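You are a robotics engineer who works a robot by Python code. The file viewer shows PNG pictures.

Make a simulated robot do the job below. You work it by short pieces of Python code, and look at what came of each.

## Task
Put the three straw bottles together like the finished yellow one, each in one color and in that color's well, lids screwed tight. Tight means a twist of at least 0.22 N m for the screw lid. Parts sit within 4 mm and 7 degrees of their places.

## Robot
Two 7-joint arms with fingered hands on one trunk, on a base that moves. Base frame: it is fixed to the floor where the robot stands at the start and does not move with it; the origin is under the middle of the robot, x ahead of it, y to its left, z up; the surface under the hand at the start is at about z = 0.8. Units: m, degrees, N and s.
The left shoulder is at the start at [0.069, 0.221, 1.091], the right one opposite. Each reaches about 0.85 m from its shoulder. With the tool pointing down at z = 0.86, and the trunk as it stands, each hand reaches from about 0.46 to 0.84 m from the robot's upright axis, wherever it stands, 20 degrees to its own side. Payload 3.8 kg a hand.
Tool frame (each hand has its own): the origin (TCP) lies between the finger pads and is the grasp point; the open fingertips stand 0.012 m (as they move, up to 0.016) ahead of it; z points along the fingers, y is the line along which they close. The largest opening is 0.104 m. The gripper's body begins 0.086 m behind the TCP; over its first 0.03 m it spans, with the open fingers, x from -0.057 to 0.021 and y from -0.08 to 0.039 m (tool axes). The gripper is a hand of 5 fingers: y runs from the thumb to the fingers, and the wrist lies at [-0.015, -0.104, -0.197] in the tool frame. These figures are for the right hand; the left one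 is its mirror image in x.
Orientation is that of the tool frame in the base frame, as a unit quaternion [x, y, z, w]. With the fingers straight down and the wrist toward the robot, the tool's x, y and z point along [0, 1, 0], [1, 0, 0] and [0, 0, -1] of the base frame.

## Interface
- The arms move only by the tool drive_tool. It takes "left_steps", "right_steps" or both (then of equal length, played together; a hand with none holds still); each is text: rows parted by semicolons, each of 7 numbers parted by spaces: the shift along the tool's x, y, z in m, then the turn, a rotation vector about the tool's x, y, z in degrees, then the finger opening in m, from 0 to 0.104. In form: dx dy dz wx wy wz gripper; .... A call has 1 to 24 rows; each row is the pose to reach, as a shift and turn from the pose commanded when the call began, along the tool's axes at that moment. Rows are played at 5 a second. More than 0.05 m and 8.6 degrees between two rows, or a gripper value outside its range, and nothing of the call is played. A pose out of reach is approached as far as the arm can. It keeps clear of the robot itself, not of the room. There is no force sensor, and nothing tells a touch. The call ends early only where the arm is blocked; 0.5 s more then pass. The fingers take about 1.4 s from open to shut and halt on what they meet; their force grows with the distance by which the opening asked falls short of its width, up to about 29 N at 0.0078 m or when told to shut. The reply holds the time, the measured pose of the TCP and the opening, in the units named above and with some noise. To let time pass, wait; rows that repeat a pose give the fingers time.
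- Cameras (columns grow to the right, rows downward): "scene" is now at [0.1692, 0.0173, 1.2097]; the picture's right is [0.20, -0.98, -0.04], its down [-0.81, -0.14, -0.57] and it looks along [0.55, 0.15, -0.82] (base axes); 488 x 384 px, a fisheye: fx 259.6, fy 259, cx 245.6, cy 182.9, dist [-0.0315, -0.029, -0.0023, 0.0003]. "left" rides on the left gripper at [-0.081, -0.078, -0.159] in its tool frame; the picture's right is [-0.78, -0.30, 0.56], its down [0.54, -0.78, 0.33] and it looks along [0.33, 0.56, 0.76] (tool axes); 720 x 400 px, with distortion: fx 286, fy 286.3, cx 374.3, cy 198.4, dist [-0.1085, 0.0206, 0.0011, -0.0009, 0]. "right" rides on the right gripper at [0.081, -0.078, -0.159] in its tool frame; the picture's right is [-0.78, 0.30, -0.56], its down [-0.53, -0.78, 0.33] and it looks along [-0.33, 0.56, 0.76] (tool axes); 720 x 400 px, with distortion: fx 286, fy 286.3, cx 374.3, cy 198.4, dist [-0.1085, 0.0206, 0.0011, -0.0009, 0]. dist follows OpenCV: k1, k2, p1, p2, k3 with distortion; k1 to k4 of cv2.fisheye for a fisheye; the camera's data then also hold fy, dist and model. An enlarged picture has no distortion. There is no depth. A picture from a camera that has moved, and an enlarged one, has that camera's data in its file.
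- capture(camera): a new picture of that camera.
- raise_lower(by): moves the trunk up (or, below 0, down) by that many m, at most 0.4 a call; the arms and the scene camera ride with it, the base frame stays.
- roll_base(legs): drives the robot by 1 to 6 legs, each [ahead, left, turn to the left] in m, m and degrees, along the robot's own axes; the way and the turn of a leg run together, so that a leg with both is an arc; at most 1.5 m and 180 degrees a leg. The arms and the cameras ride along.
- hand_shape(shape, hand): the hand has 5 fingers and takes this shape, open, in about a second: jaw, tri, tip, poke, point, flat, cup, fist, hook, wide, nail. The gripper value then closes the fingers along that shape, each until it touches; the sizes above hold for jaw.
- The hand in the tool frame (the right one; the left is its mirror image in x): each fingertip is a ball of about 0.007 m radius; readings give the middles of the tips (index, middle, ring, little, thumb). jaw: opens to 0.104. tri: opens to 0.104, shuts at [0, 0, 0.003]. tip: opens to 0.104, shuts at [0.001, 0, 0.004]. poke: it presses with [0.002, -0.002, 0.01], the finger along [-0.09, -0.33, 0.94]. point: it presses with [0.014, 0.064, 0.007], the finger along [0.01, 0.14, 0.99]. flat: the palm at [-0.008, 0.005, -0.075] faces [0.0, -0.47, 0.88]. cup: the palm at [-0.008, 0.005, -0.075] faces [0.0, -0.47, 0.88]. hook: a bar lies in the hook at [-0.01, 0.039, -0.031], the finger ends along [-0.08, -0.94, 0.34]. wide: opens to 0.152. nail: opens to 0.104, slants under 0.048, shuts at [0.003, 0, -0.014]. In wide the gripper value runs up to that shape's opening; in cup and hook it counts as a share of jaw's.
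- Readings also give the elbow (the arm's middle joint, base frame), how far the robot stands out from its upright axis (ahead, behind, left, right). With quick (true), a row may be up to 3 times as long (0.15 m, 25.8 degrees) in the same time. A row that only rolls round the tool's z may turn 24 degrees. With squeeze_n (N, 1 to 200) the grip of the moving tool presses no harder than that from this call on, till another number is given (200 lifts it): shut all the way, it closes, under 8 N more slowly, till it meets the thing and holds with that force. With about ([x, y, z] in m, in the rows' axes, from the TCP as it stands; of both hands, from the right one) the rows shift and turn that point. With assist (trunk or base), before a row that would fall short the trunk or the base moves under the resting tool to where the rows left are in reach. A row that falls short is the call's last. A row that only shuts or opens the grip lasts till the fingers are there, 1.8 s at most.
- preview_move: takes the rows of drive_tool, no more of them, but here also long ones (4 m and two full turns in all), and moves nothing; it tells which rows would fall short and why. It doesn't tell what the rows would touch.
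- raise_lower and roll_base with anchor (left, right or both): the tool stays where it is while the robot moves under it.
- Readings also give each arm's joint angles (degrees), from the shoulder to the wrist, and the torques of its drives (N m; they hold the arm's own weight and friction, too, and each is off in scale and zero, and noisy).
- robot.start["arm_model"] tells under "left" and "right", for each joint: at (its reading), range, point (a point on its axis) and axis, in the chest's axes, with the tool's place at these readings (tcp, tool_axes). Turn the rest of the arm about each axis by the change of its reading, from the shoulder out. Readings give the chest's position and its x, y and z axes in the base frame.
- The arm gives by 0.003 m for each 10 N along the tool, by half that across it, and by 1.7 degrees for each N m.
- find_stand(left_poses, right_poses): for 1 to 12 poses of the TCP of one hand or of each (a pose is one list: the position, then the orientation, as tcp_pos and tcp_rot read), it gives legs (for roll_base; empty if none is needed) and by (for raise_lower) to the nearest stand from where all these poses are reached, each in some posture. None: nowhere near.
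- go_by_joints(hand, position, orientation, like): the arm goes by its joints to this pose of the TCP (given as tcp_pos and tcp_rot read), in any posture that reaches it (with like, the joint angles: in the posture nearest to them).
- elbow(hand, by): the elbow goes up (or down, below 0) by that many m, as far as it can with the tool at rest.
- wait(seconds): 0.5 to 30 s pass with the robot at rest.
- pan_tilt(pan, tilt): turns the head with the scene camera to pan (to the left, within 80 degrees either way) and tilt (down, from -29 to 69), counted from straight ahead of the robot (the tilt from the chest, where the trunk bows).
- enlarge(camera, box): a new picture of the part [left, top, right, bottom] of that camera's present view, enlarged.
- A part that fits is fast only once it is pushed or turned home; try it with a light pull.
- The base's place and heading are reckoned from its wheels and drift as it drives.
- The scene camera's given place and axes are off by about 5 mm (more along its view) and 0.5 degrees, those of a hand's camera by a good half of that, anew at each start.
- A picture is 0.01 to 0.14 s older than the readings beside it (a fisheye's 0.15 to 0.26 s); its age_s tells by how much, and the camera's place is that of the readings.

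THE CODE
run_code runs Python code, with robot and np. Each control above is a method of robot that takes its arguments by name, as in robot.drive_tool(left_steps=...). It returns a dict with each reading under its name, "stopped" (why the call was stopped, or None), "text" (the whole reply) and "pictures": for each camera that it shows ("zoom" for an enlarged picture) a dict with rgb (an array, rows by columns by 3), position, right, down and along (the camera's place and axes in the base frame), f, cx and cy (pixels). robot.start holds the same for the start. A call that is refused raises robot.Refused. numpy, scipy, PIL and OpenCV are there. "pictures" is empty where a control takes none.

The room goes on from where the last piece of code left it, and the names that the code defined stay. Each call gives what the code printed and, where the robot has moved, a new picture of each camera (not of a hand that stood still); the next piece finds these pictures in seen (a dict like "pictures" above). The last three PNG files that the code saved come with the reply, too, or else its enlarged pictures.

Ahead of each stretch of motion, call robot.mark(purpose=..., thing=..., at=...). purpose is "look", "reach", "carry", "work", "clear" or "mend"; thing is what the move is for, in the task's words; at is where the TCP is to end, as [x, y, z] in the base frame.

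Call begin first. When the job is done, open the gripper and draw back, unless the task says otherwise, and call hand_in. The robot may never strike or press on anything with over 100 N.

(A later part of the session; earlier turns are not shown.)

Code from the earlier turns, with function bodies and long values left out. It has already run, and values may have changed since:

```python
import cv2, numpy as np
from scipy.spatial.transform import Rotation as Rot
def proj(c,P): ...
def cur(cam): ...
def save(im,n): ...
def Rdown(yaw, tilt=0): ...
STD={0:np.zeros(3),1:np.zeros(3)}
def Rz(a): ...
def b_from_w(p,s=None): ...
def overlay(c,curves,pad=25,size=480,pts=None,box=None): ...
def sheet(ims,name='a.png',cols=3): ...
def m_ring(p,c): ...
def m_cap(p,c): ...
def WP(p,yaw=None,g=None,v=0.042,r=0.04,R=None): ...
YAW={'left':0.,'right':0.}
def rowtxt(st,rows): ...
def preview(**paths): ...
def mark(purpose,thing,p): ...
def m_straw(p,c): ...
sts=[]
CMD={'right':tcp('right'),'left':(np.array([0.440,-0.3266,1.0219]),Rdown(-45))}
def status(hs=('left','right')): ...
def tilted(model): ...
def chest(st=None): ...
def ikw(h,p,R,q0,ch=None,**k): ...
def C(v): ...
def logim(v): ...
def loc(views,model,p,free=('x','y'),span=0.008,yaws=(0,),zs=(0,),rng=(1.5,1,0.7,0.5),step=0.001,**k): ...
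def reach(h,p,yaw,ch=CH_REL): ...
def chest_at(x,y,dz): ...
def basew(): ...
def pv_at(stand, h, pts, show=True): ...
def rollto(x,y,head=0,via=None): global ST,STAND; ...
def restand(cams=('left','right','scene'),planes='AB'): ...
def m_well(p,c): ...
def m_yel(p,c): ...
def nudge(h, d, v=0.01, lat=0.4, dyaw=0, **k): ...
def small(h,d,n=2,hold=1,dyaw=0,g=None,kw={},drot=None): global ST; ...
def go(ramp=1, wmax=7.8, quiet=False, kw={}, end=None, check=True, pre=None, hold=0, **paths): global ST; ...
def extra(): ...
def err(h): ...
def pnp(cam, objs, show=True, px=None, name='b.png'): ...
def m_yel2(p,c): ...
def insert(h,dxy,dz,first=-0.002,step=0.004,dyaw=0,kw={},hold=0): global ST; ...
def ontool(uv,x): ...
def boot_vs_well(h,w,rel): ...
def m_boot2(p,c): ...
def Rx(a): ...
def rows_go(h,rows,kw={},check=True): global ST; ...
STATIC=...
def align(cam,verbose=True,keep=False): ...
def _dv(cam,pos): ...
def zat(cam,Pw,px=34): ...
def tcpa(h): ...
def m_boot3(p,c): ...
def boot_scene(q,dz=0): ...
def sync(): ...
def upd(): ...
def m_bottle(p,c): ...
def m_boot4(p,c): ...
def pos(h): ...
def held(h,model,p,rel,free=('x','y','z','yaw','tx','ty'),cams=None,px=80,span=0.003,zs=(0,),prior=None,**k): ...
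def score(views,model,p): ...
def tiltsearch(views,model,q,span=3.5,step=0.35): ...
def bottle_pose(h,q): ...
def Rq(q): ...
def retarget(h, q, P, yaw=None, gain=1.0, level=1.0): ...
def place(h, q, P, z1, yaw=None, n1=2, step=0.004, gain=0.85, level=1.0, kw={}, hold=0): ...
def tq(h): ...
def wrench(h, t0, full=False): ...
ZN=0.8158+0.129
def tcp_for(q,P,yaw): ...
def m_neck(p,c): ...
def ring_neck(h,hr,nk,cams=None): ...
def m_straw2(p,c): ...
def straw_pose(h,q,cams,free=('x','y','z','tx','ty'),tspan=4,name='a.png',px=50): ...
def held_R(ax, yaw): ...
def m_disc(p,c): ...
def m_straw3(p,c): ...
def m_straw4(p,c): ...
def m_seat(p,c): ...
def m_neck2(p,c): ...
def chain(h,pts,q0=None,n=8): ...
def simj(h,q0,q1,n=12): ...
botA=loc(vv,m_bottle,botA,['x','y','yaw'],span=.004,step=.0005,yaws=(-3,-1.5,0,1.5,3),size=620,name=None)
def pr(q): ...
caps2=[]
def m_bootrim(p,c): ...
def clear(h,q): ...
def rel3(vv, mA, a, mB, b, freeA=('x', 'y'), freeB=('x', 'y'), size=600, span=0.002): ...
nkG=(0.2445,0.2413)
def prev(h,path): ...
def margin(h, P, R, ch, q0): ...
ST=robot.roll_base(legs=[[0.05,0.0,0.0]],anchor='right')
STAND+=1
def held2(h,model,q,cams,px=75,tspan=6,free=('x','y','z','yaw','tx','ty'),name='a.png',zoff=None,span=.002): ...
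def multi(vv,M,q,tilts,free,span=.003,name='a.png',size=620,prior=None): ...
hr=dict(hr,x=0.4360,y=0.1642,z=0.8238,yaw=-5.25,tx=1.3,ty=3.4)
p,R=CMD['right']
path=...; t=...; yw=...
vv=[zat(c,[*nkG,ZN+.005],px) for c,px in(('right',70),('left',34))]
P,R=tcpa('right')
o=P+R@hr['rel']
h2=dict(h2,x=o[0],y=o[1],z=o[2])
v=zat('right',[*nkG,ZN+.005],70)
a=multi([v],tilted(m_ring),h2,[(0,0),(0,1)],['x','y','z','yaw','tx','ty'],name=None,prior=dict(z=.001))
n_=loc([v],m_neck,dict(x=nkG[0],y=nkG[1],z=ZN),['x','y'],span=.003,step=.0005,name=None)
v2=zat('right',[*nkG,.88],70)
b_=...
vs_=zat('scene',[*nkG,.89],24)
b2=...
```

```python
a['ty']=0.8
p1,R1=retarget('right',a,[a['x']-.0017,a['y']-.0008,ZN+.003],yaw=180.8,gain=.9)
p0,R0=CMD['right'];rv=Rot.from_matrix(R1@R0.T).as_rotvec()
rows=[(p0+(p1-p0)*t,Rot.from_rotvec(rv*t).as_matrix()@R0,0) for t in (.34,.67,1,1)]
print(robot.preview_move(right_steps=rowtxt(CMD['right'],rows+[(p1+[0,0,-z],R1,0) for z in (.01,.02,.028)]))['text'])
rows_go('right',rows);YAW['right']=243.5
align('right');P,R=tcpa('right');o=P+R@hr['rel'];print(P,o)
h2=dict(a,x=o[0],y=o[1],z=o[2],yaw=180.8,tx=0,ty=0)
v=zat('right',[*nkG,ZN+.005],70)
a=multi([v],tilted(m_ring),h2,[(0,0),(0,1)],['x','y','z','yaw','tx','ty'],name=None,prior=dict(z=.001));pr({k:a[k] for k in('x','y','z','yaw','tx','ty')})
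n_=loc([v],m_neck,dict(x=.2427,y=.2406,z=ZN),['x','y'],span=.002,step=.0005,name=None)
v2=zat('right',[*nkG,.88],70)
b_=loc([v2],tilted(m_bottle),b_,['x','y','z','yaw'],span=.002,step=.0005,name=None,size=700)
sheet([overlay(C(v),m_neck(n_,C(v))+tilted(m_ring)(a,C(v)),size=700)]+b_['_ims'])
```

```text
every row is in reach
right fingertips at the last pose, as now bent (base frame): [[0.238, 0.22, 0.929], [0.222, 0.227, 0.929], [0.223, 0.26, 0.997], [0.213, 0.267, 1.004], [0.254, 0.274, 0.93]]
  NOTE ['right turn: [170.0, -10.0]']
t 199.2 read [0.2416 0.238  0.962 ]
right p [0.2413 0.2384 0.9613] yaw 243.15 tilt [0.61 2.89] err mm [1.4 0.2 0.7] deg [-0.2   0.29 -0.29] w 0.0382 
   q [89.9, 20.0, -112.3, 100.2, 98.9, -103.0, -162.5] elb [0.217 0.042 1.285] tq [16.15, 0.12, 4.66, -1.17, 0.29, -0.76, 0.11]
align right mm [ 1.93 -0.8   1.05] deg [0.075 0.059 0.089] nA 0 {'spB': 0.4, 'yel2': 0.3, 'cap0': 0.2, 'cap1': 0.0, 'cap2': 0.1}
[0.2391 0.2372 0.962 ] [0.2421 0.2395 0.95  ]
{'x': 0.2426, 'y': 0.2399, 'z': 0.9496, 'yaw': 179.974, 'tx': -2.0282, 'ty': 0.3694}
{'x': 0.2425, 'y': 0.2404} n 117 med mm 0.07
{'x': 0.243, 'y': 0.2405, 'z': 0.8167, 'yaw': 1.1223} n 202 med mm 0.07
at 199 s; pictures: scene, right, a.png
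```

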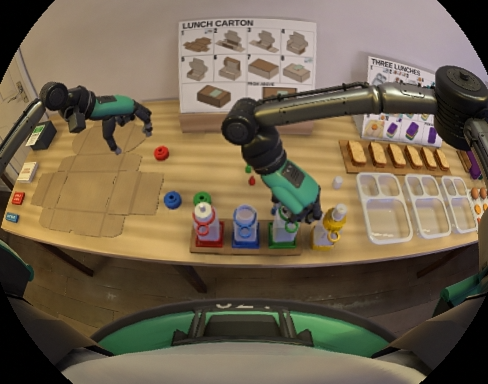

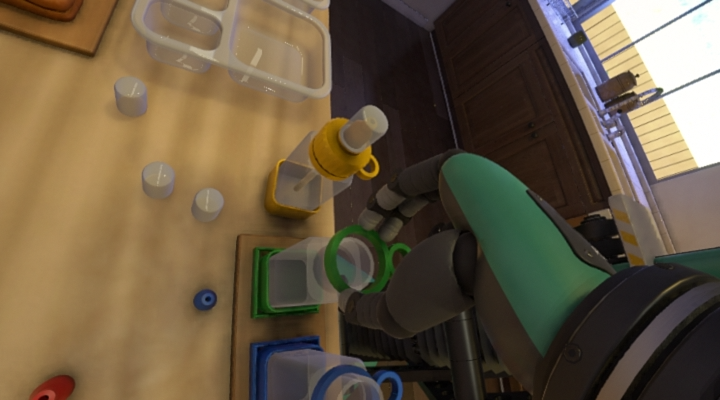

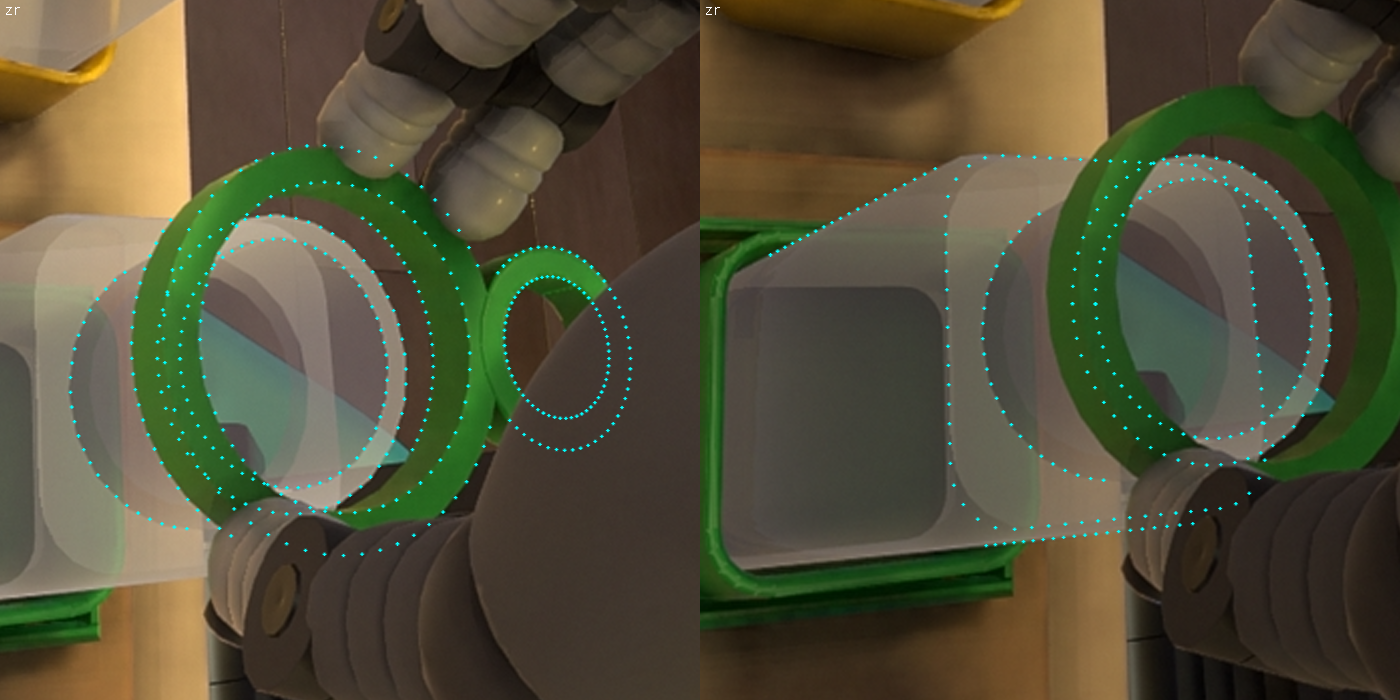

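```python
t0=tq('right')
insert('right',(0.0,0.0003),-0.0268,first=-0.003,step=0.004)
wrench('right',t0);print(ST['right_fingertips'])
align('right');P,R=tcpa('right');o=P+R@hr['rel'];print(P,o)
h2=dict(a,x=o[0],y=o[1],z=o[2],yaw=180,tx=0,ty=0)
v=zat('right',[*nkG,ZN-.018],75)
a=multi([v],tilted(m_ring),h2,[(0,0),(0,2),(-2,0)],['x','y','z','yaw','tx','ty'],prior=dict(z=.001));pr({k:a[k] for k in('x','y','z','yaw','tx','ty')})
```

```text
NOTE ['right turn: [170.0, -10.0]']
t 201.1 read [0.2424 0.2386 0.9354]
right p [0.2413 0.24   0.9342] yaw 243.36 tilt [0.85 2.56] err mm [1.4 1.6 0.4] deg [ 0.06 -0.04 -0.08] w 0.0382 
   q [86.9, 18.7, -113.7, 97.6, 96.1, -100.8, -163.3] elb [0.214 0.042 1.269] tq [16.49, 0.46, 4.59, -0.96, 0.37, -0.79, 0.14]
F [-0.3 -0.1  0.4] M [ 0.02 -0.02 -0.03]
[[0.0089, 0.0242, 0.004], [-0.008, 0.0237, 0.0037], [-0.0244, -0.0052, -0.0618], [-0.0366, -0.0072, -0.0682], [0.0008, -0.0327, 0.0038]]
align right mm [ 0.86 -1.1   1.31] deg [0.078 0.028 0.021] nA 0 {'spB': 0.4, 'yel2': 0.2, 'cap0': 0.1, 'cap1': 0.0, 'cap2': 0.0}
[0.2399 0.2384 0.9341] [0.243  0.2408 0.9221]
{'x': 0.2435, 'y': 0.2412, 'z': 0.9218, 'yaw': 180.1563, 'tx': -1.4814, 'ty': -0.2495}
at 201 s; pictures: scene, right, a.png
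```

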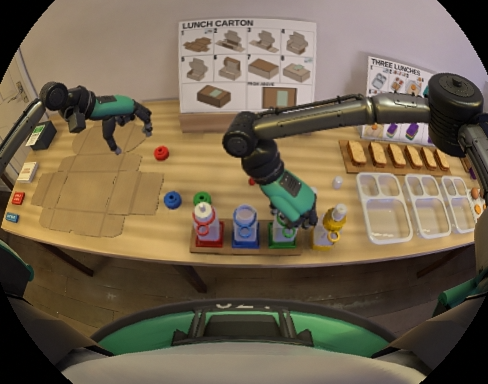

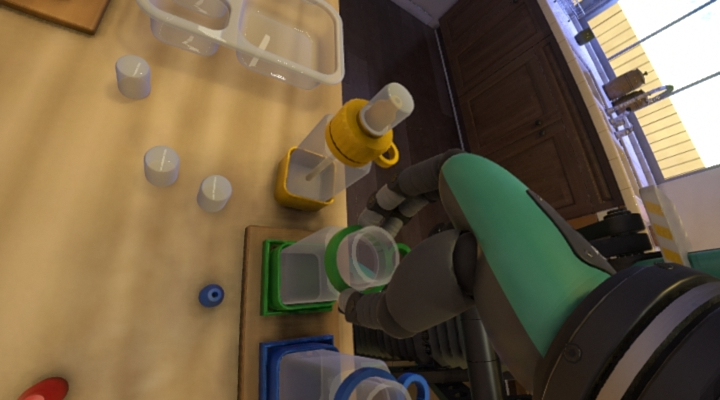

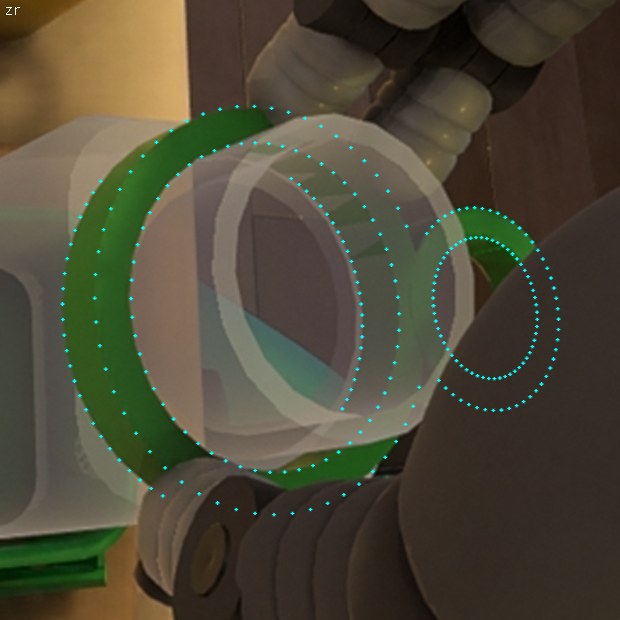

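```python
print([ {k:round(float(v),4) for k,v in s.items() if k!='_ims' and np.isscalar(v)} for s in sts])
S1=np.array([0.6915,-0.5592]);S2=np.array([0.7047,-0.6133])
def pose(p,yaw): return [float(x) for x in b_from_w(np.array(p,float))]+[float(x) for x in Rot.from_matrix(Rz(STD[STAND][2]).T@Rdown(yaw)).as_quat()]
for yl,yr in ((-20,20),(0,0),(-30,30)):
    r=robot.find_stand(left_poses=[pose([*S1,.935],yl),pose([*S1,1.08],yl)],right_poses=[pose([*S2,.935],yr),pose([*S2,1.08],yr)]);print(yl,r['text'][:400])
print(ST['stands out'],ST['trunk travel left (down, up)'],chest())
def chest_at(stand,tr,head=1.3):
    t=tr/0.2;pit=np.radians(11.9+(-1.2-11.9)*t);c=np.array([0.0299+(-0.021-0.0299)*t,0,1.099+0.204*t])
    Rr=Rz(np.radians(head));return Rr@c+[*stand,0],Rr@Rot.from_rotvec([0,pit,0]).as_matrix()
for tr in (0.2,0.15,0.1,0.05,0):
  for sx in (-0.02,):
    ch=chest_at((sx,-0.586),tr);out=[]
    for h,S,yw,q0 in(('left',S1,-18,[70,10,-60,50,60,-70,0]),('right',S2,18,[70,10,-60,50,60,-70,0])):
        for z in(.935,1.08):
            q_,ok=ikw(h,[*S,z],Rdown(yw),np.array(q0,float),ch);out.append((ok,np.round(q_[[3,5]])))
    print(tr,sx,out)
```

```text
[{'x': 0.6915, 'y': -0.5592, 'z': 0.9215, 'Hs': 0.0221, 'rd': 0.0185, 'rs': 0.006}, {'x': 0.7047, 'y': -0.6133, 'z': 0.9215, 'Hs': 0.0223, 'rd': 0.0183, 'rs': 0.0059}, {'x': 0.7147, 'y': -0.6656, 'z': 0.9211, 'Hs': 0.0223, 'rd': 0.0184, 'rs': 0.006}]
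-20 legs: None
by: None
0 legs: None
by: None
-30 legs: None
by: None
[0.517, 0.369, 0.563, 0.358] [-0.375, 0.082] (array([-0.1133,  0.3252,  1.3025]), array([[ 0.9996, -0.0232,  0.0199],
       [ 0.0232,  0.9998,  0.0004],
       [-0.0199,  0.    ,  0.9998]]))
0.2 -0.02 [(False, array([ 24., -38.])), (True, array([ 18., -55.])), (False, array([ 25., -38.])), (False, array([ 11., -53.]))]
0.15 -0.02 [(True, array([ 22., -48.])), (True, array([ 35., -65.])), (True, array([ 13., -46.])), (True, array([ 32., -64.]))]
0.1 -0.02 [(True, array([ 42., -58.])), (True, array([ 41., -71.])), (True, array([ 40., -58.])), (True, array([ 39., -71.]))]
0.05 -0.02 [(True, array([ 51., -66.])), (True, array([ 42., -77.])), (True, array([ 50., -66.])), (True, array([ 41., -77.]))]
0 -0.02 [(True, array([ 57., -73.])), (True, array([ 41., -82.])), (True, array([ 55., -73.])), (True, array([ 39., -81.]))]
at 201 s; pictures: scene
```

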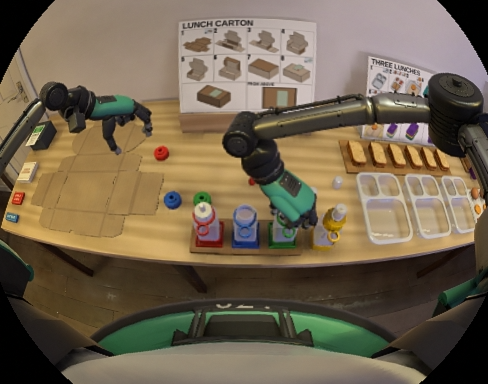

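```python
for tr in (0.1,0.07,0.05,0):
  for sx in (-0.02,):
    ch=chest_at((sx,-0.60),tr);out=[]
    for h,S,yw,q0 in(('left',S2,-20,[70,10,-60,50,60,-70,0]),('right',S1,20,[70,10,-60,50,60,-70,0])):
        for z in(.935,1.08):
            q_,ok=ikw(h,[*S,z],Rdown(yw),np.array(q0,float),ch);out.append((ok,np.round(q_[[1,3,5]])))
    print(tr,sx,out)
p,R=CMD['right'];pl=CMD['left'][0]
pathR=[WP(p+[0,0,.065],240,R=None,v=.025,r=.02),WP([0.32,0.19,1.06],150,r=.06),WP([0.38,0.14,1.16],20)]
pathL=[WP([0.38,0.52,1.16],-20)]
print(preview(right=pathR,left=pathL))
```

```text
0.1 -0.02 [(False, array([-14.,  11., -50.])), (False, array([-14.,  11., -63.])), (True, array([ -3.,  33., -57.])), (True, array([ -5.,  32., -69.]))]
0.07 -0.02 [(True, array([ -6.,  29., -58.])), (False, array([-14.,  11., -66.])), (True, array([ -0.,  41., -62.])), (True, array([ -4.,  34., -73.]))]
0.05 -0.02 [(True, array([ -3.,  35., -62.])), (False, array([-14.,  11., -68.])), (True, array([  1.,  45., -65.])), (True, array([ -4.,  34., -75.]))]
0 -0.02 [(True, array([ -0.,  43., -69.])), (False, array([-14.,  11., -73.])), (True, array([  3.,  51., -72.])), (True, array([ -6.,  31., -79.]))]
right 32 rows
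left 32 rows
right hand would fall short: row 20 (row 20: joint 6, 7 at its end (1 is at the shoulder); short by 0.01 m and 194.0 degrees; another posture of the arm reaches the last pose; with assist the robot looks for a place from which the rows are in reach)
left fingertips at the last pose, as now bent (base frame): [[0.412, 0.506, 1.156], [0.418, 0.522, 1.156], [0.381, 0.553, 1.216], [0.384, 0.564, 1.222], [0.343, 0.541, 1.157]]
right fingertips at the last pose, as now bent (base frame): [[0.4, 0.164, 1.156], [0.406, 0.148, 1.156], [0.385, 0.122, 1.222], [0.387, 0.11, 1.228], [0.35, 0.137, 1.156]]
right hand would fall short: row 20 (row 20: joint 6, 7 at its end (1 is at the shoulder); short by 0.01 m and 194.0 degrees; another posture of the arm reaches the last pose; with assist the robot looks for a place from which the rows are in reach)
left fingertips at the last pose, as now bent (base frame): [[0.412, 0.506, 1.156], [0.418, 0.522, 1.156], [0.381, 0.553, 1.216], [0.384, 0.564, 1.222], [0.343, 0.541, 1.157]]
right fingertips at the last pose, as now bent (base frame): [[0.4, 0.164, 1.156], [0.406, 0.148, 1.156], [0.385, 0.122, 1.222], [0.387, 0.11, 1.228], [0.35, 0.137, 1.156]]
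at 201 s; pictures: scene
```

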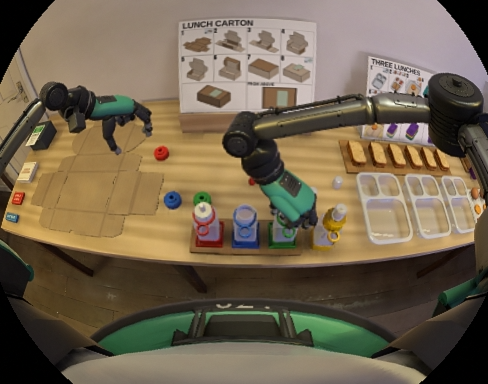

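```python
for e_,z in (([0.42,0.22],1.08),([0.42,0.25],1.06),([0.40,0.2],1.10)):
    pathR=[WP(p+[0,0,.065],240,R=None,v=.025,r=.02),WP([0.33,0.22,1.03],150,r=.06),WP([*e_,z],20)]
    print(e_,z,prev('right',pathR))
sc=cur('scene');cs=C(dict(sc,cam='scene',stand=STAND,name='s'))
im=cv2.resize(sc['rgb'],None,fx=3,fy=3,interpolation=cv2.INTER_CUBIC);im=np.clip((im/255.)**.6*255,0,255).astype(np.uint8)
for y in np.arange(-1.2,1.01,.2):
    for x in (0.2,0.3,0.4,0.5):
        u=proj(cs,np.array([x,y,0.]))*3+1;cv2.circle(im,(int(u[0]),int(u[1])),3,(0,255,255),-1)
        if x==.2:cv2.putText(im,'%.1f'%y,(int(u[0]),int(u[1])+16),0,.5,(255,255,0))
save(im,'a.png')
for tr in (0.08,0.05):
  for st_,hd in (((-0.015,-0.63),0),((-0.015,-0.62),-2)):
    ch=chest_at(st_,tr,hd);out=[]
    for h,S,yw,q0 in(('left',S2,-18,[70,10,-60,50,60,-70,0]),('right',S1,22,[70,10,-60,50,60,-70,0])):
        for z in(.935,1.07):
            q_,ok=ikw(h,[*S,z],Rdown(yw),np.array(q0,float),ch);out.append((ok,np.round(q_[[1,3,5]])))
    print(tr,st_,hd,out)
```

```text
[0.42, 0.22] 1.08 (32, 'right hand would fall short: row 20 (row 20: joint 6, 7 at its end (1 is at the shoulder); short by 0.009 m and 195.0 degrees; another posture of the arm reaches the last pose; with assist the robot looks for a place from which the rows are in reach)')
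[0.42, 0.25] 1.06 (32, 'right hand would fall short: row 20 (row 20: joint 6, 7 at its end (1 is at the shoulder); short by 0.009 m and 195.0 degrees; another posture of the arm reaches the last pose; with assist the robot looks for a place from which the rows are in reach)')
[0.4, 0.2] 1.1 (32, 'right hand would fall short: row 20 (row 20: joint 6, 7 at its end (1 is at the shoulder); short by 0.008 m and 192.0 degrees; another posture of the arm reaches the last pose; with assist the robot looks for a place from which the rows are in reach)')
0.08 (-0.015, -0.63) 0 [(True, array([  4.,  43., -61.])), (True, array([  2.,  39., -72.])), (True, array([-10.,  28., -57.])), (True, array([-14.,  19., -66.]))]
0.08 (-0.015, -0.62) -2 [(True, array([  7.,  46., -62.])), (True, array([  5.,  43., -73.])), (True, array([-14.,  22., -55.])), (False, array([-19.,  11., -64.]))]
0.05 (-0.015, -0.63) 0 [(True, array([  6.,  48., -65.])), (True, array([  2.,  40., -76.])), (True, array([ -7.,  36., -62.])), (True, array([-13.,  22., -70.]))]
0.05 (-0.015, -0.62) -2 [(True, array([  9.,  51., -66.])), (True, array([  5.,  44., -77.])), (True, array([ -9.,  32., -61.])), (False, array([-19.,  11., -67.]))]
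at 201 s; pictures: scene, a.png
```

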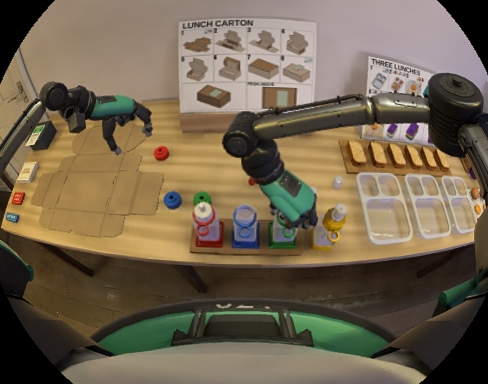

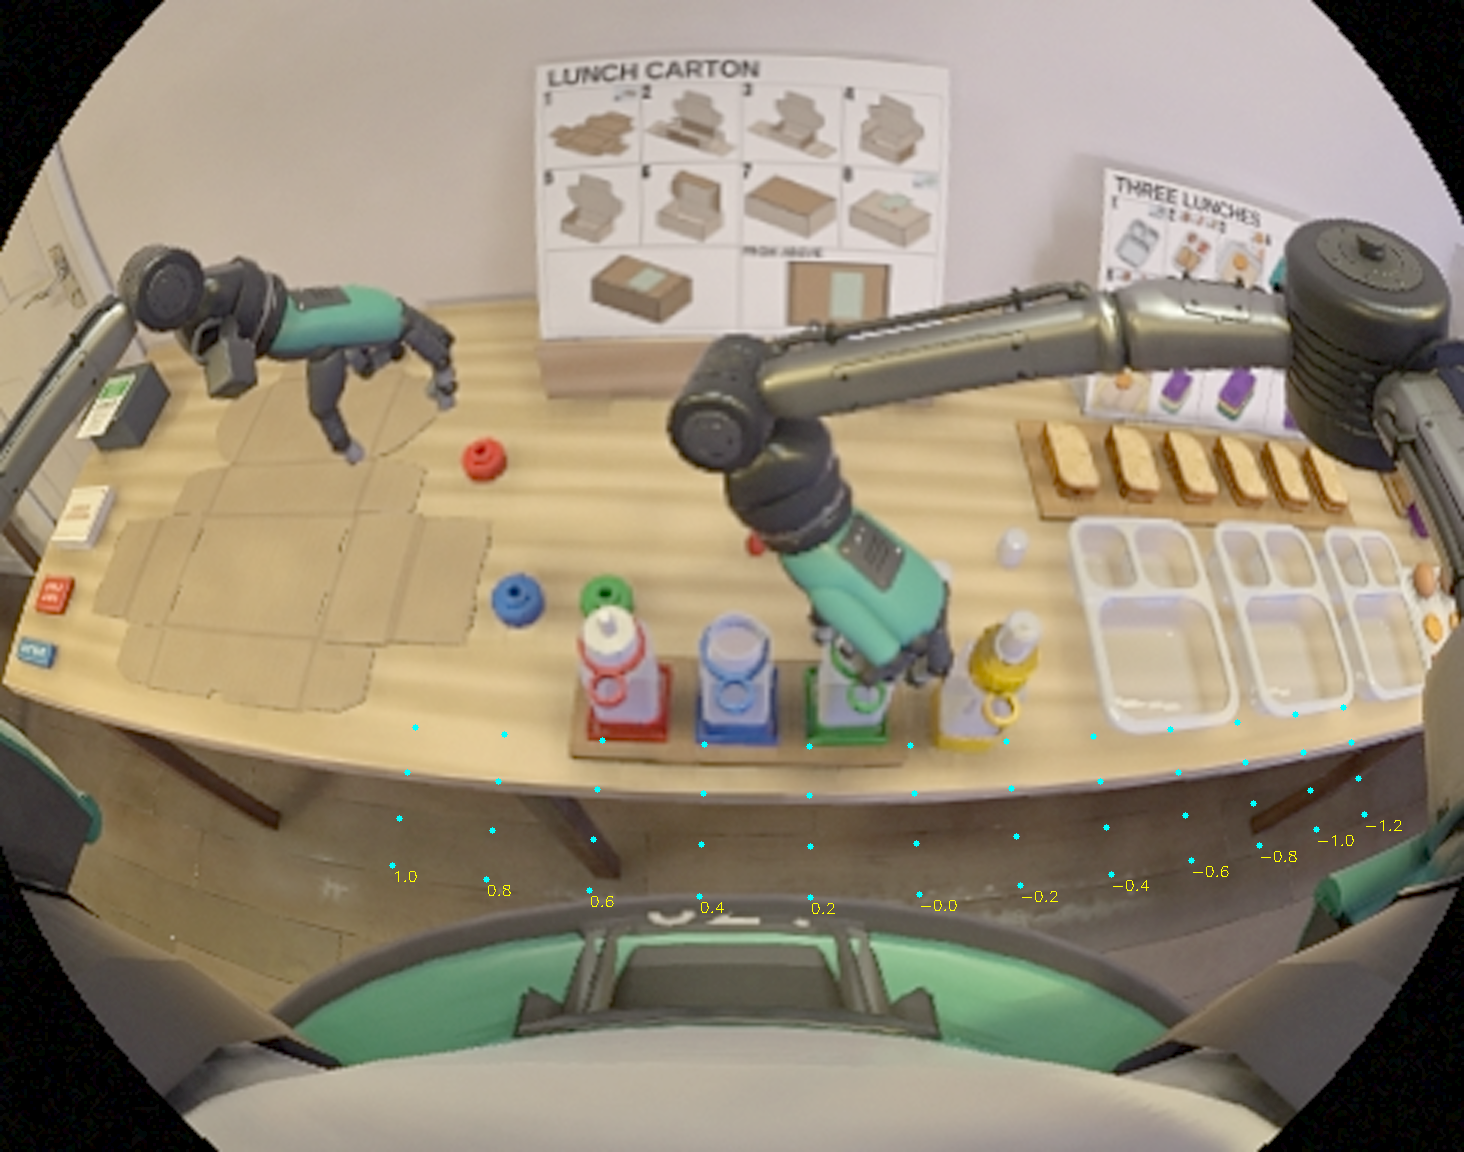

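```python
lc=cur('left');cl=C(dict(lc,cam='left',stand=STAND,name='l'));b,a_=basew();print(b,a_,cl['position'])
im=cv2.resize(lc['rgb'],None,fx=2,fy=2,interpolation=cv2.INTER_CUBIC);im=np.clip((im/255.)**.7*255,0,255).astype(np.uint8)
for x in np.arange(0.1,.41,.05):
    for y in np.arange(-.3,.41,.1):
        u=proj(cl,np.array([b[0]+x,b[1]+y,0.15]))*2+.5
        if 0<u[0]<1440 and 0<u[1]<800:cv2.circle(im,(int(u[0]),int(u[1])),2,(0,255,255),-1);cv2.putText(im,'%.2f,%.1f'%(x,y),(int(u[0])-30,int(u[1])+12),0,.35,(255,255,0))
save(cv2.resize(im[200:800,1000:],None,fx=2,fy=2),'a.png')
z=zat('scene',[0.25,-0.8,0.05],24);cz=C(z);im=np.clip((z['rgb']/255.)**.6*255,0,255).astype(np.uint8)
for x in np.arange(0.15,.36,.05):
    for y in np.arange(-.9,-.69,.05):
        u=proj(cz,np.array([x,y,0.]));cv2.circle(im,(int(u[0]),int(u[1])),2,(0,255,255),-1)
        if abs(y+.8)<1e-6 or abs(x-.15)<1e-6:cv2.putText(im,'%.2f,%.2f'%(x,y),(int(u[0])-30,int(u[1])+12),0,.3,(255,255,0))
save(cv2.resize(im,None,fx=2,fy=2),'b.png')
```

```text
[-0.0907  0.3242] 1.3387667561680836 [0.247  0.5804 1.2011]
at 201 s; pictures: a.png, b.png
```

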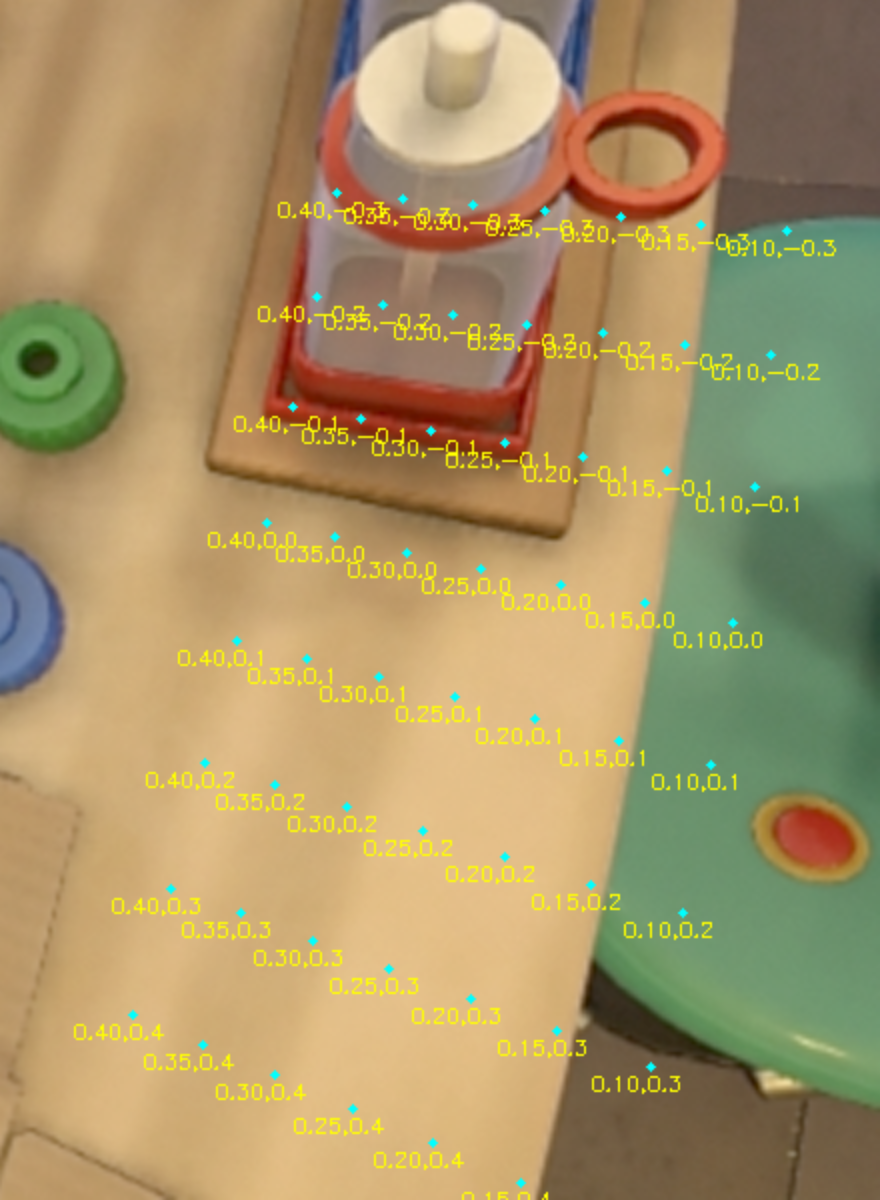

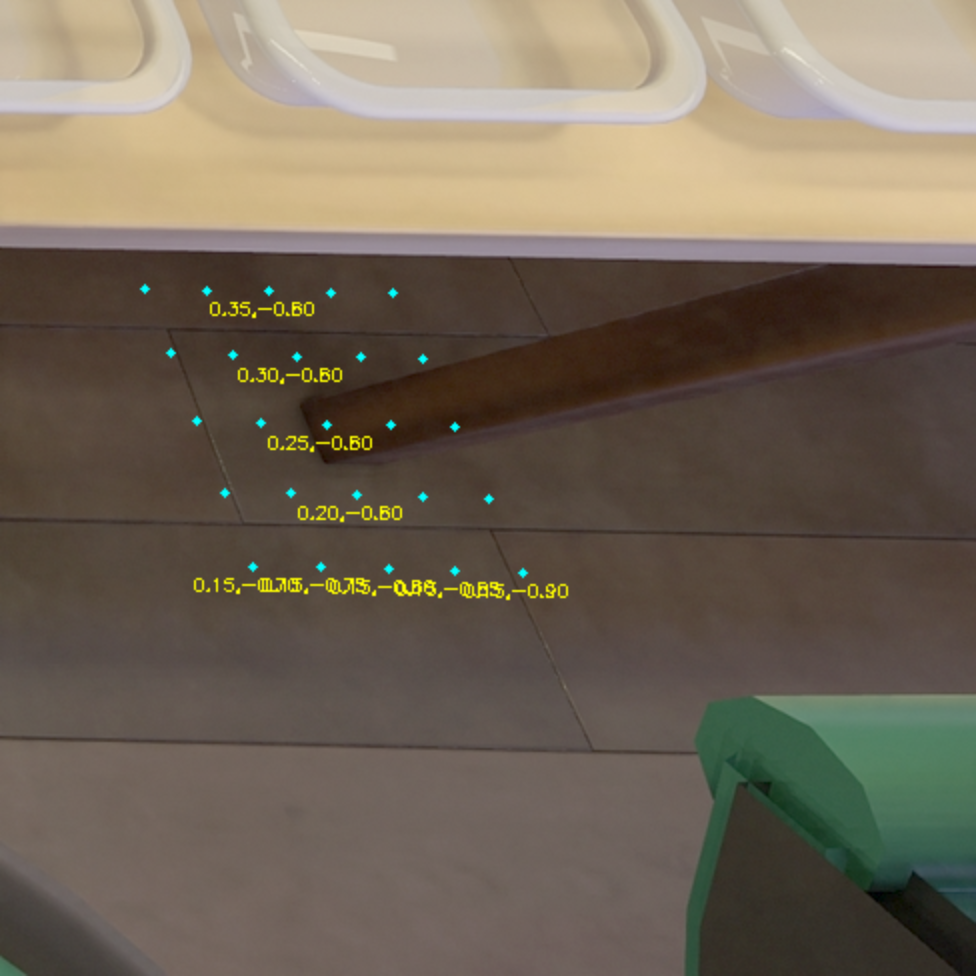

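```python
def rowtxt(st,rows):
    p0,R0=st;out=[];last=np.zeros(3)
    for r in rows:
        rv=np.degrees(Rot.from_matrix(R0.T@r[1]).as_rotvec());n=np.linalg.norm(rv)
        if n>1e-6:rv=min((rv*(1+k*360/n) for k in(-1,0,1)),key=lambda v:np.linalg.norm(v-last))
        last=rv;out.append(' '.join('%.5f'%x for x in np.r_[R0.T@(r[0]-p0),rv,r[2]]))
    return '; '.join(out)
for e_,z in (([0.43,0.24],1.08),([0.43,0.24],1.12),([0.43,0.2],1.16),([0.43,0.2],1.2)):
    pathR=[WP(p+[0,0,.065],240,R=None,v=.025,r=.02),WP([0.33,0.22,1.03],150,r=.06),WP([*e_,z],20)]
    print(e_,z,prev('right',pathR),prev('left',[WP([e_[0],.52,z],-20)]))
for z in (1.08,):
  for tr in (0.2,0.08):
    ch=chest_at((-0.0907,0.324),tr)
    print(tr,ikw('right',[.43,.24,z],Rdown(20),np.array([50,30,-50,90,50,-80,0.]),ch),ikw('left',[.43,.52,z],Rdown(-20),np.array([50,50,-40,100,70,-70,0.]),ch))
```

```text
[0.43, 0.24] 1.08 (32, 'every row is in reach') (5, 'every row is in reach')
[0.43, 0.24] 1.12 (32, 'every row is in reach') (5, 'every row is in reach')
[0.43, 0.2] 1.16 (32, 'every row is in reach') (5, 'every row is in reach')
[0.43, 0.2] 1.2 (32, 'every row is in reach') (6, 'every row is in reach')
0.2 (array([ 46.5623,  34.1612, -43.8673, 107.7751,  40.6567, -83.7833,  30.4319]), True) (array([ 47.9725,  50.5918, -44.5194, 107.4256,  55.3582, -73.0954,  22.1023]), True)
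0.08 (array([  66.5904,   30.6994,  -36.9065,  112.0277,   49.2215, -101.8851,   32.5286]), True) (array([ 67.5204,  49.5625, -37.1222, 111.8759,  64.4993, -90.6126,  24.4137]), True)
at 201 s; pictures: scene
```

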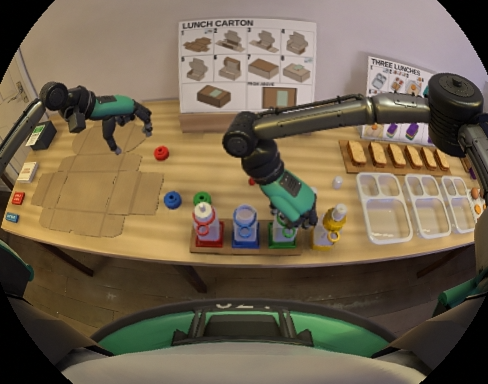

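```python
p,R=CMD['right']
mark('clear','green ring',[0.43,0.22,1.18])
pathR=[WP(p+[0,0,.065],240,R=None,v=.025,r=.02),WP([0.33,0.22,1.05],150,r=.06),WP([0.43,0.20,1.18],20)]
go(right=pathR,left=[WP([0.43,0.50,1.18],-20)],pre={'right':0.058},kw=dict(squeeze_n=200))
for c in ('scene','left','right'):align(c)
vv=[zat(c,[*nkG,ZN-.015],px) for c,px in(('scene',24),('right',30))]
hG=loc(vv[:1],tilted(m_ring),dict(a,z=0.9219,tx=0,ty=0),['x','y','yaw'],span=.002,step=.0005,size=600,pad=60)
```

```text
NOTE ['left turn: [170.0, -160.0]', 'right turn: [240.0, -90.0]']
  NOTE ['left turn: [120.0, -160.0]', 'right turn: [160.0, -130.0]']
t 209.7 33 rows
right p [0.4305 0.1979 1.1802] yaw 20.01 tilt [-0.13  0.08] err mm [ 0.5 -2.1  0.2] deg [-0.13  0.08  0.01] w 0.0599 
   q [124.6, 49.8, -117.4, 107.8, 85.8, -53.5, 42.3] elb [ 0.118 -0.097  1.409] tq [16.3, -2.0, 5.51, -3.97, -0.36, 0.38, 0.17]
left p [0.4292 0.4982 1.181 ] yaw -20.05 tilt [0.13 0.1 ] err mm [-0.8 -1.8  1. ] deg [ 0.13  0.1  -0.05] w 0.0632 
   q [64.1, 44.9, -43.6, 105.7, 60.4, -86.4, 24.3] elb [0.126 0.745 1.222] tq [19.69, 2.37, 6.75, 1.83, -0.23, 0.81, -0.05]
align scene mm [-0.24 -0.48  0.76] deg [-0.063 -0.033 -0.024] nA 84 {'spG': 0.2, 'spR': 0.2, 'spB': 0.2, 'lidG': 0.2, 'lidB': 0.0, 'lidR': 0.4, 'yel2': 0.4, 'cap0': 0.6, 'cap1': 0.1, 'cap2': 0.0}
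align left mm [-1.1   0.51 -0.38] deg [-0.097  0.083 -0.104] nA 74 {'spG': 0.3, 'spR': 0.2, 'spB': 0.2, 'lidG': 0.2, 'lidB': 0.0, 'lidR': 0.4, 'cap0': 0.3, 'cap1': 0.0, 'cap2': 0.2}
align right mm [ 0.25  0.17 -1.04] deg [ 0.026 -0.185  0.135] nA 71 {'spG': 0.1, 'spR': 0.0, 'spB': 0.2, 'lidG': 0.1, 'lidB': 0.1, 'lidR': 0.2, 'cap0': 0.1, 'cap1': 0.2, 'cap2': 0.3}
{'x': 0.2438, 'y': 0.241, 'yaw': 180.9617} n 244 med mm 0.15
at 210 s; pictures: scene, right, left, a.png
```

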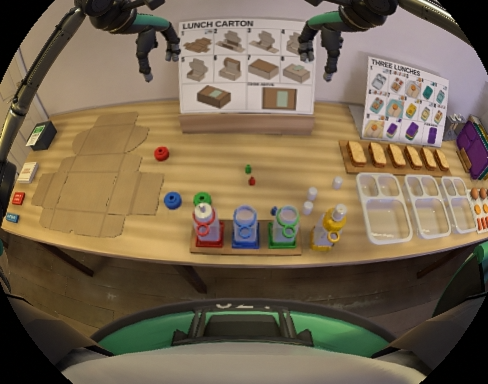

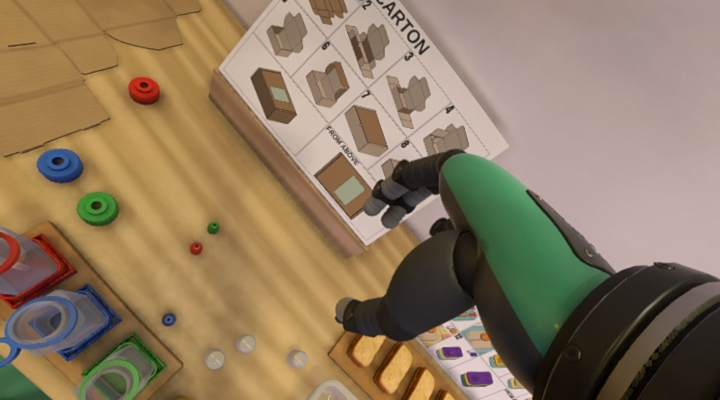

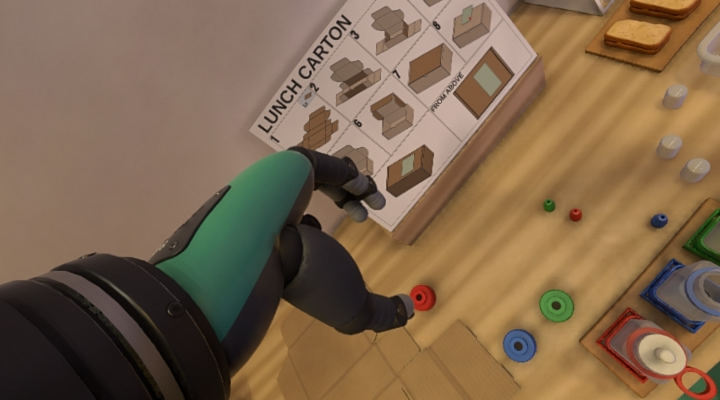

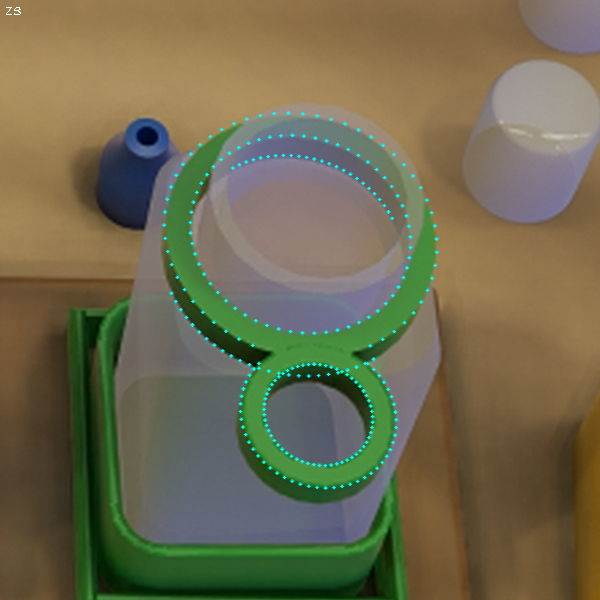

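```python
mark('reach','straws in the rack',[*S1,.937])
rollto(-0.02,-0.622)
ST=robot.raise_lower(by=-0.12);extra();print(ST['clock'],ST['stopped'],ST['chest position'])
vs=restand();status()
```

```text
215.2 None [-0.0309, -0.6371, -0.5]
217.2 None [-0.0297, -0.6365, 1.1819]
l22 [0, 24]
r23 [0, 8]
s24 [0, 64]
left t mm [-1.28 -0.53 -2.07] r deg [-0.244  0.281 -0.128]
right t mm [ 0.16 -0.75  1.26] r deg [ 0.294 -0.02   0.098]
scene t mm [ 2.66 -0.74  5.07] r deg [0.169 0.117 0.237]
stands {1: [0.74, 7.71, -0.08], 2: [-1.17, -5.2, -0.25], 3: [-1.74, -5.07, -0.13], 4: [0.24, -6.66, -0.16], 5: [-3.4, 9.64, -0.18]} tips [-0.1 -0.4  0.  -0.1  0.2 -0.   0.1 -0.   0.  -0.1  0.2 -0. ]
l22 24 med mrad 0.14 [-0.45 -0.3  -0.4 ] [ 0.011 -0.028 -0.019]
r23 8 med mrad 0.11 [-0.15 -0.06 -0.1 ] [ 0.006 -0.009 -0.004]
s24 64 med mrad 0.15 [0.15 0.62 1.04] [-0.096  0.054  0.004]
obj outliers [('bootB', 's12', np.float64(0.6)), ('straw0', 's12', np.float64(0.5)), ('straw1', 's12', np.float64(0.5))]
base (array([-0.0362, -0.6272]), np.float64(-0.6783651281404327))
left p [ 0.4869 -0.4751  1.0618] yaw -22.27 tilt [-0.02 -0.05] err mm [-0.2  0.4 -0.6] deg [0. 0. 0.] w 0.0632 
   q [60.5, 40.8, -31.9, 111.8, 55.6, -94.6, 23.2] elb [ 0.214 -0.231  1.064] tq [17.51, 2.81, 5.73, 2.24, -0.33, 0.88, -0.11]
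right p [ 0.4755 -0.7763  1.0621] yaw 17.63 tilt [-0.13  0.01] err mm [-0.4 -0.2  0.4] deg [0. 0. 0.] w 0.0602 
   q [87.6, 53.9, -66.4, 113.7, 68.5, -78.5, 39.2] elb [ 0.19  -1.072  1.162] tq [15.24, 0.67, 5.77, -1.41, -0.45, 0.54, 0.17]
at 217 s; pictures: scene, right, left, 2611_zoom.png, 2612_zoom.png, 2613_zoom.png
```

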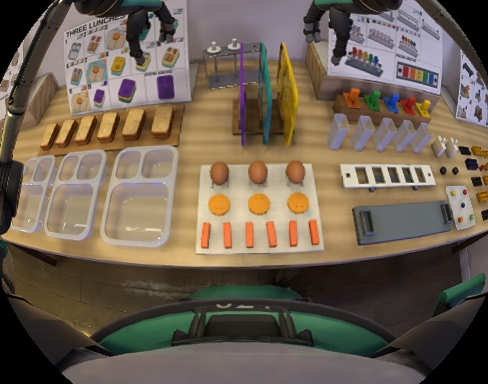

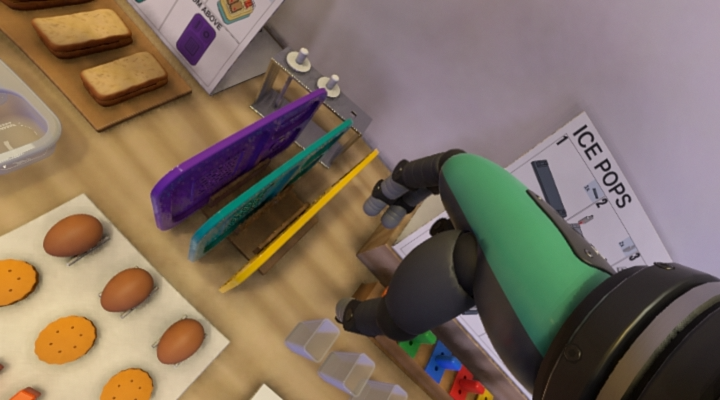

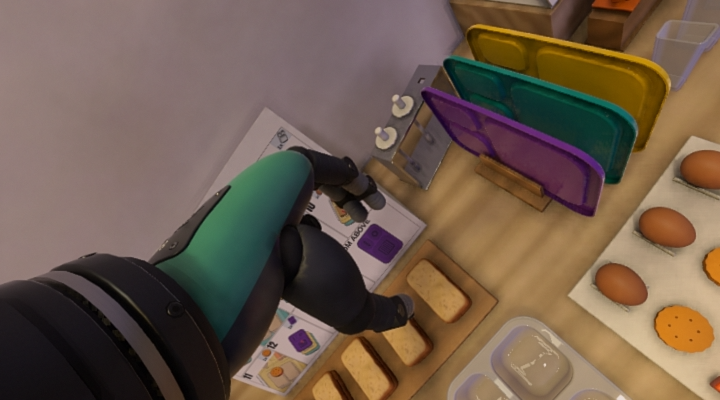

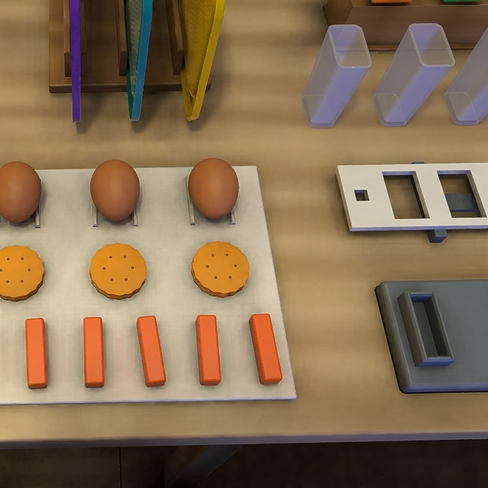

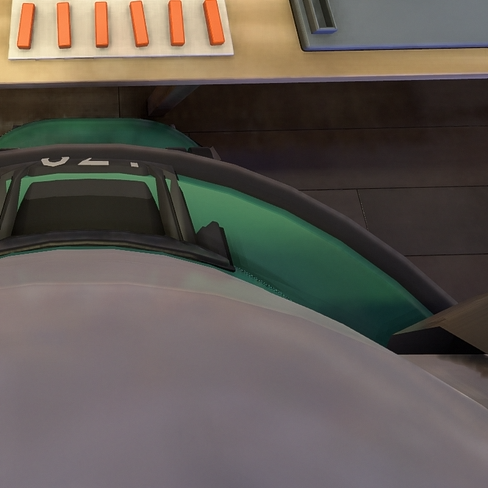

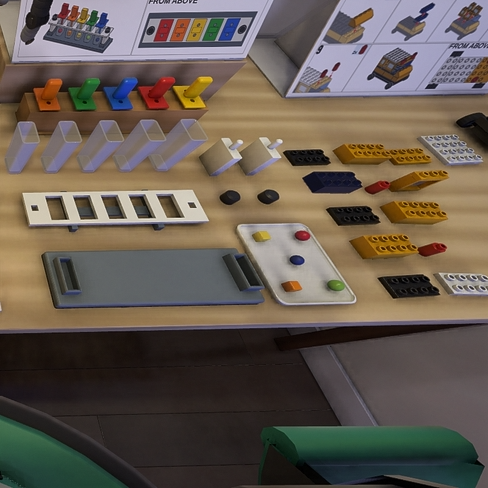

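```python
ims=[];SS=[]
for i,S in enumerate((S1,S2)):
    vv=[zat(c,[*S,.93],px) for c,px in(('right',26),('left',26),('scene',20))]
    s_=loc(vv,m_straw,{k:v for k,v in sts[i].items() if k!='_ims'},['x','y','z'],span=.004,step=.0005,name=None,size=400);SS.append(s_);ims+=s_['_ims']
sheet(ims)
for h,S,yw in(('right',S1,22),('left',S2,-18)):
    print(h,prev(h,[WP([*S,1.02],yw,r=.03),WP([*S,.935],yw,r=0),WP([*S,1.065],yw,r=0.0),WP([.55,S[1],1.13],yw)]))
im=[]
for c in('scene','left','right'):
    v=zat(c,[.66,-.60,.95],50 if c!='scene' else 40);cc=C(v);I=v['rgb'].copy()
    for P_ in([.66,-.628,.975],[.44,-.628,.975],[.61,-.49,.80],[.70,-.49,1.07]):
        u=proj(cc,np.array(P_));cv2.circle(I,(int(u[0]),int(u[1])),4,(255,0,0),1)
    im.append(cv2.resize(I,(int(I.shape[1]*488/I.shape[0]),488)))
save(np.hstack(im),'b.png')
```

```text
{'x': 0.6914, 'y': -0.5615, 'z': 0.9203} n 171 med mm 0.13
{'x': 0.7044, 'y': -0.6156, 'z': 0.9205} n 146 med mm 0.10
right (17, 'right hand would fall short: row 8, 9, 10, 11, 12, 13 (row 8: the arm is stretched; short by 0.026 m and 0.0 degrees; another posture of the arm reaches the last pose; with assist the robot looks for a place from which the rows are in reach)')
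left (17, 'left hand would fall short: row 8, 9, 11, 12 (row 8: the arm is stretched; short by 0.006 m and 0.0 degrees; another posture of the arm reaches the last pose; with assist the robot looks for a place from which the rows are in reach)')
at 217 s; pictures: scene, a.png
```

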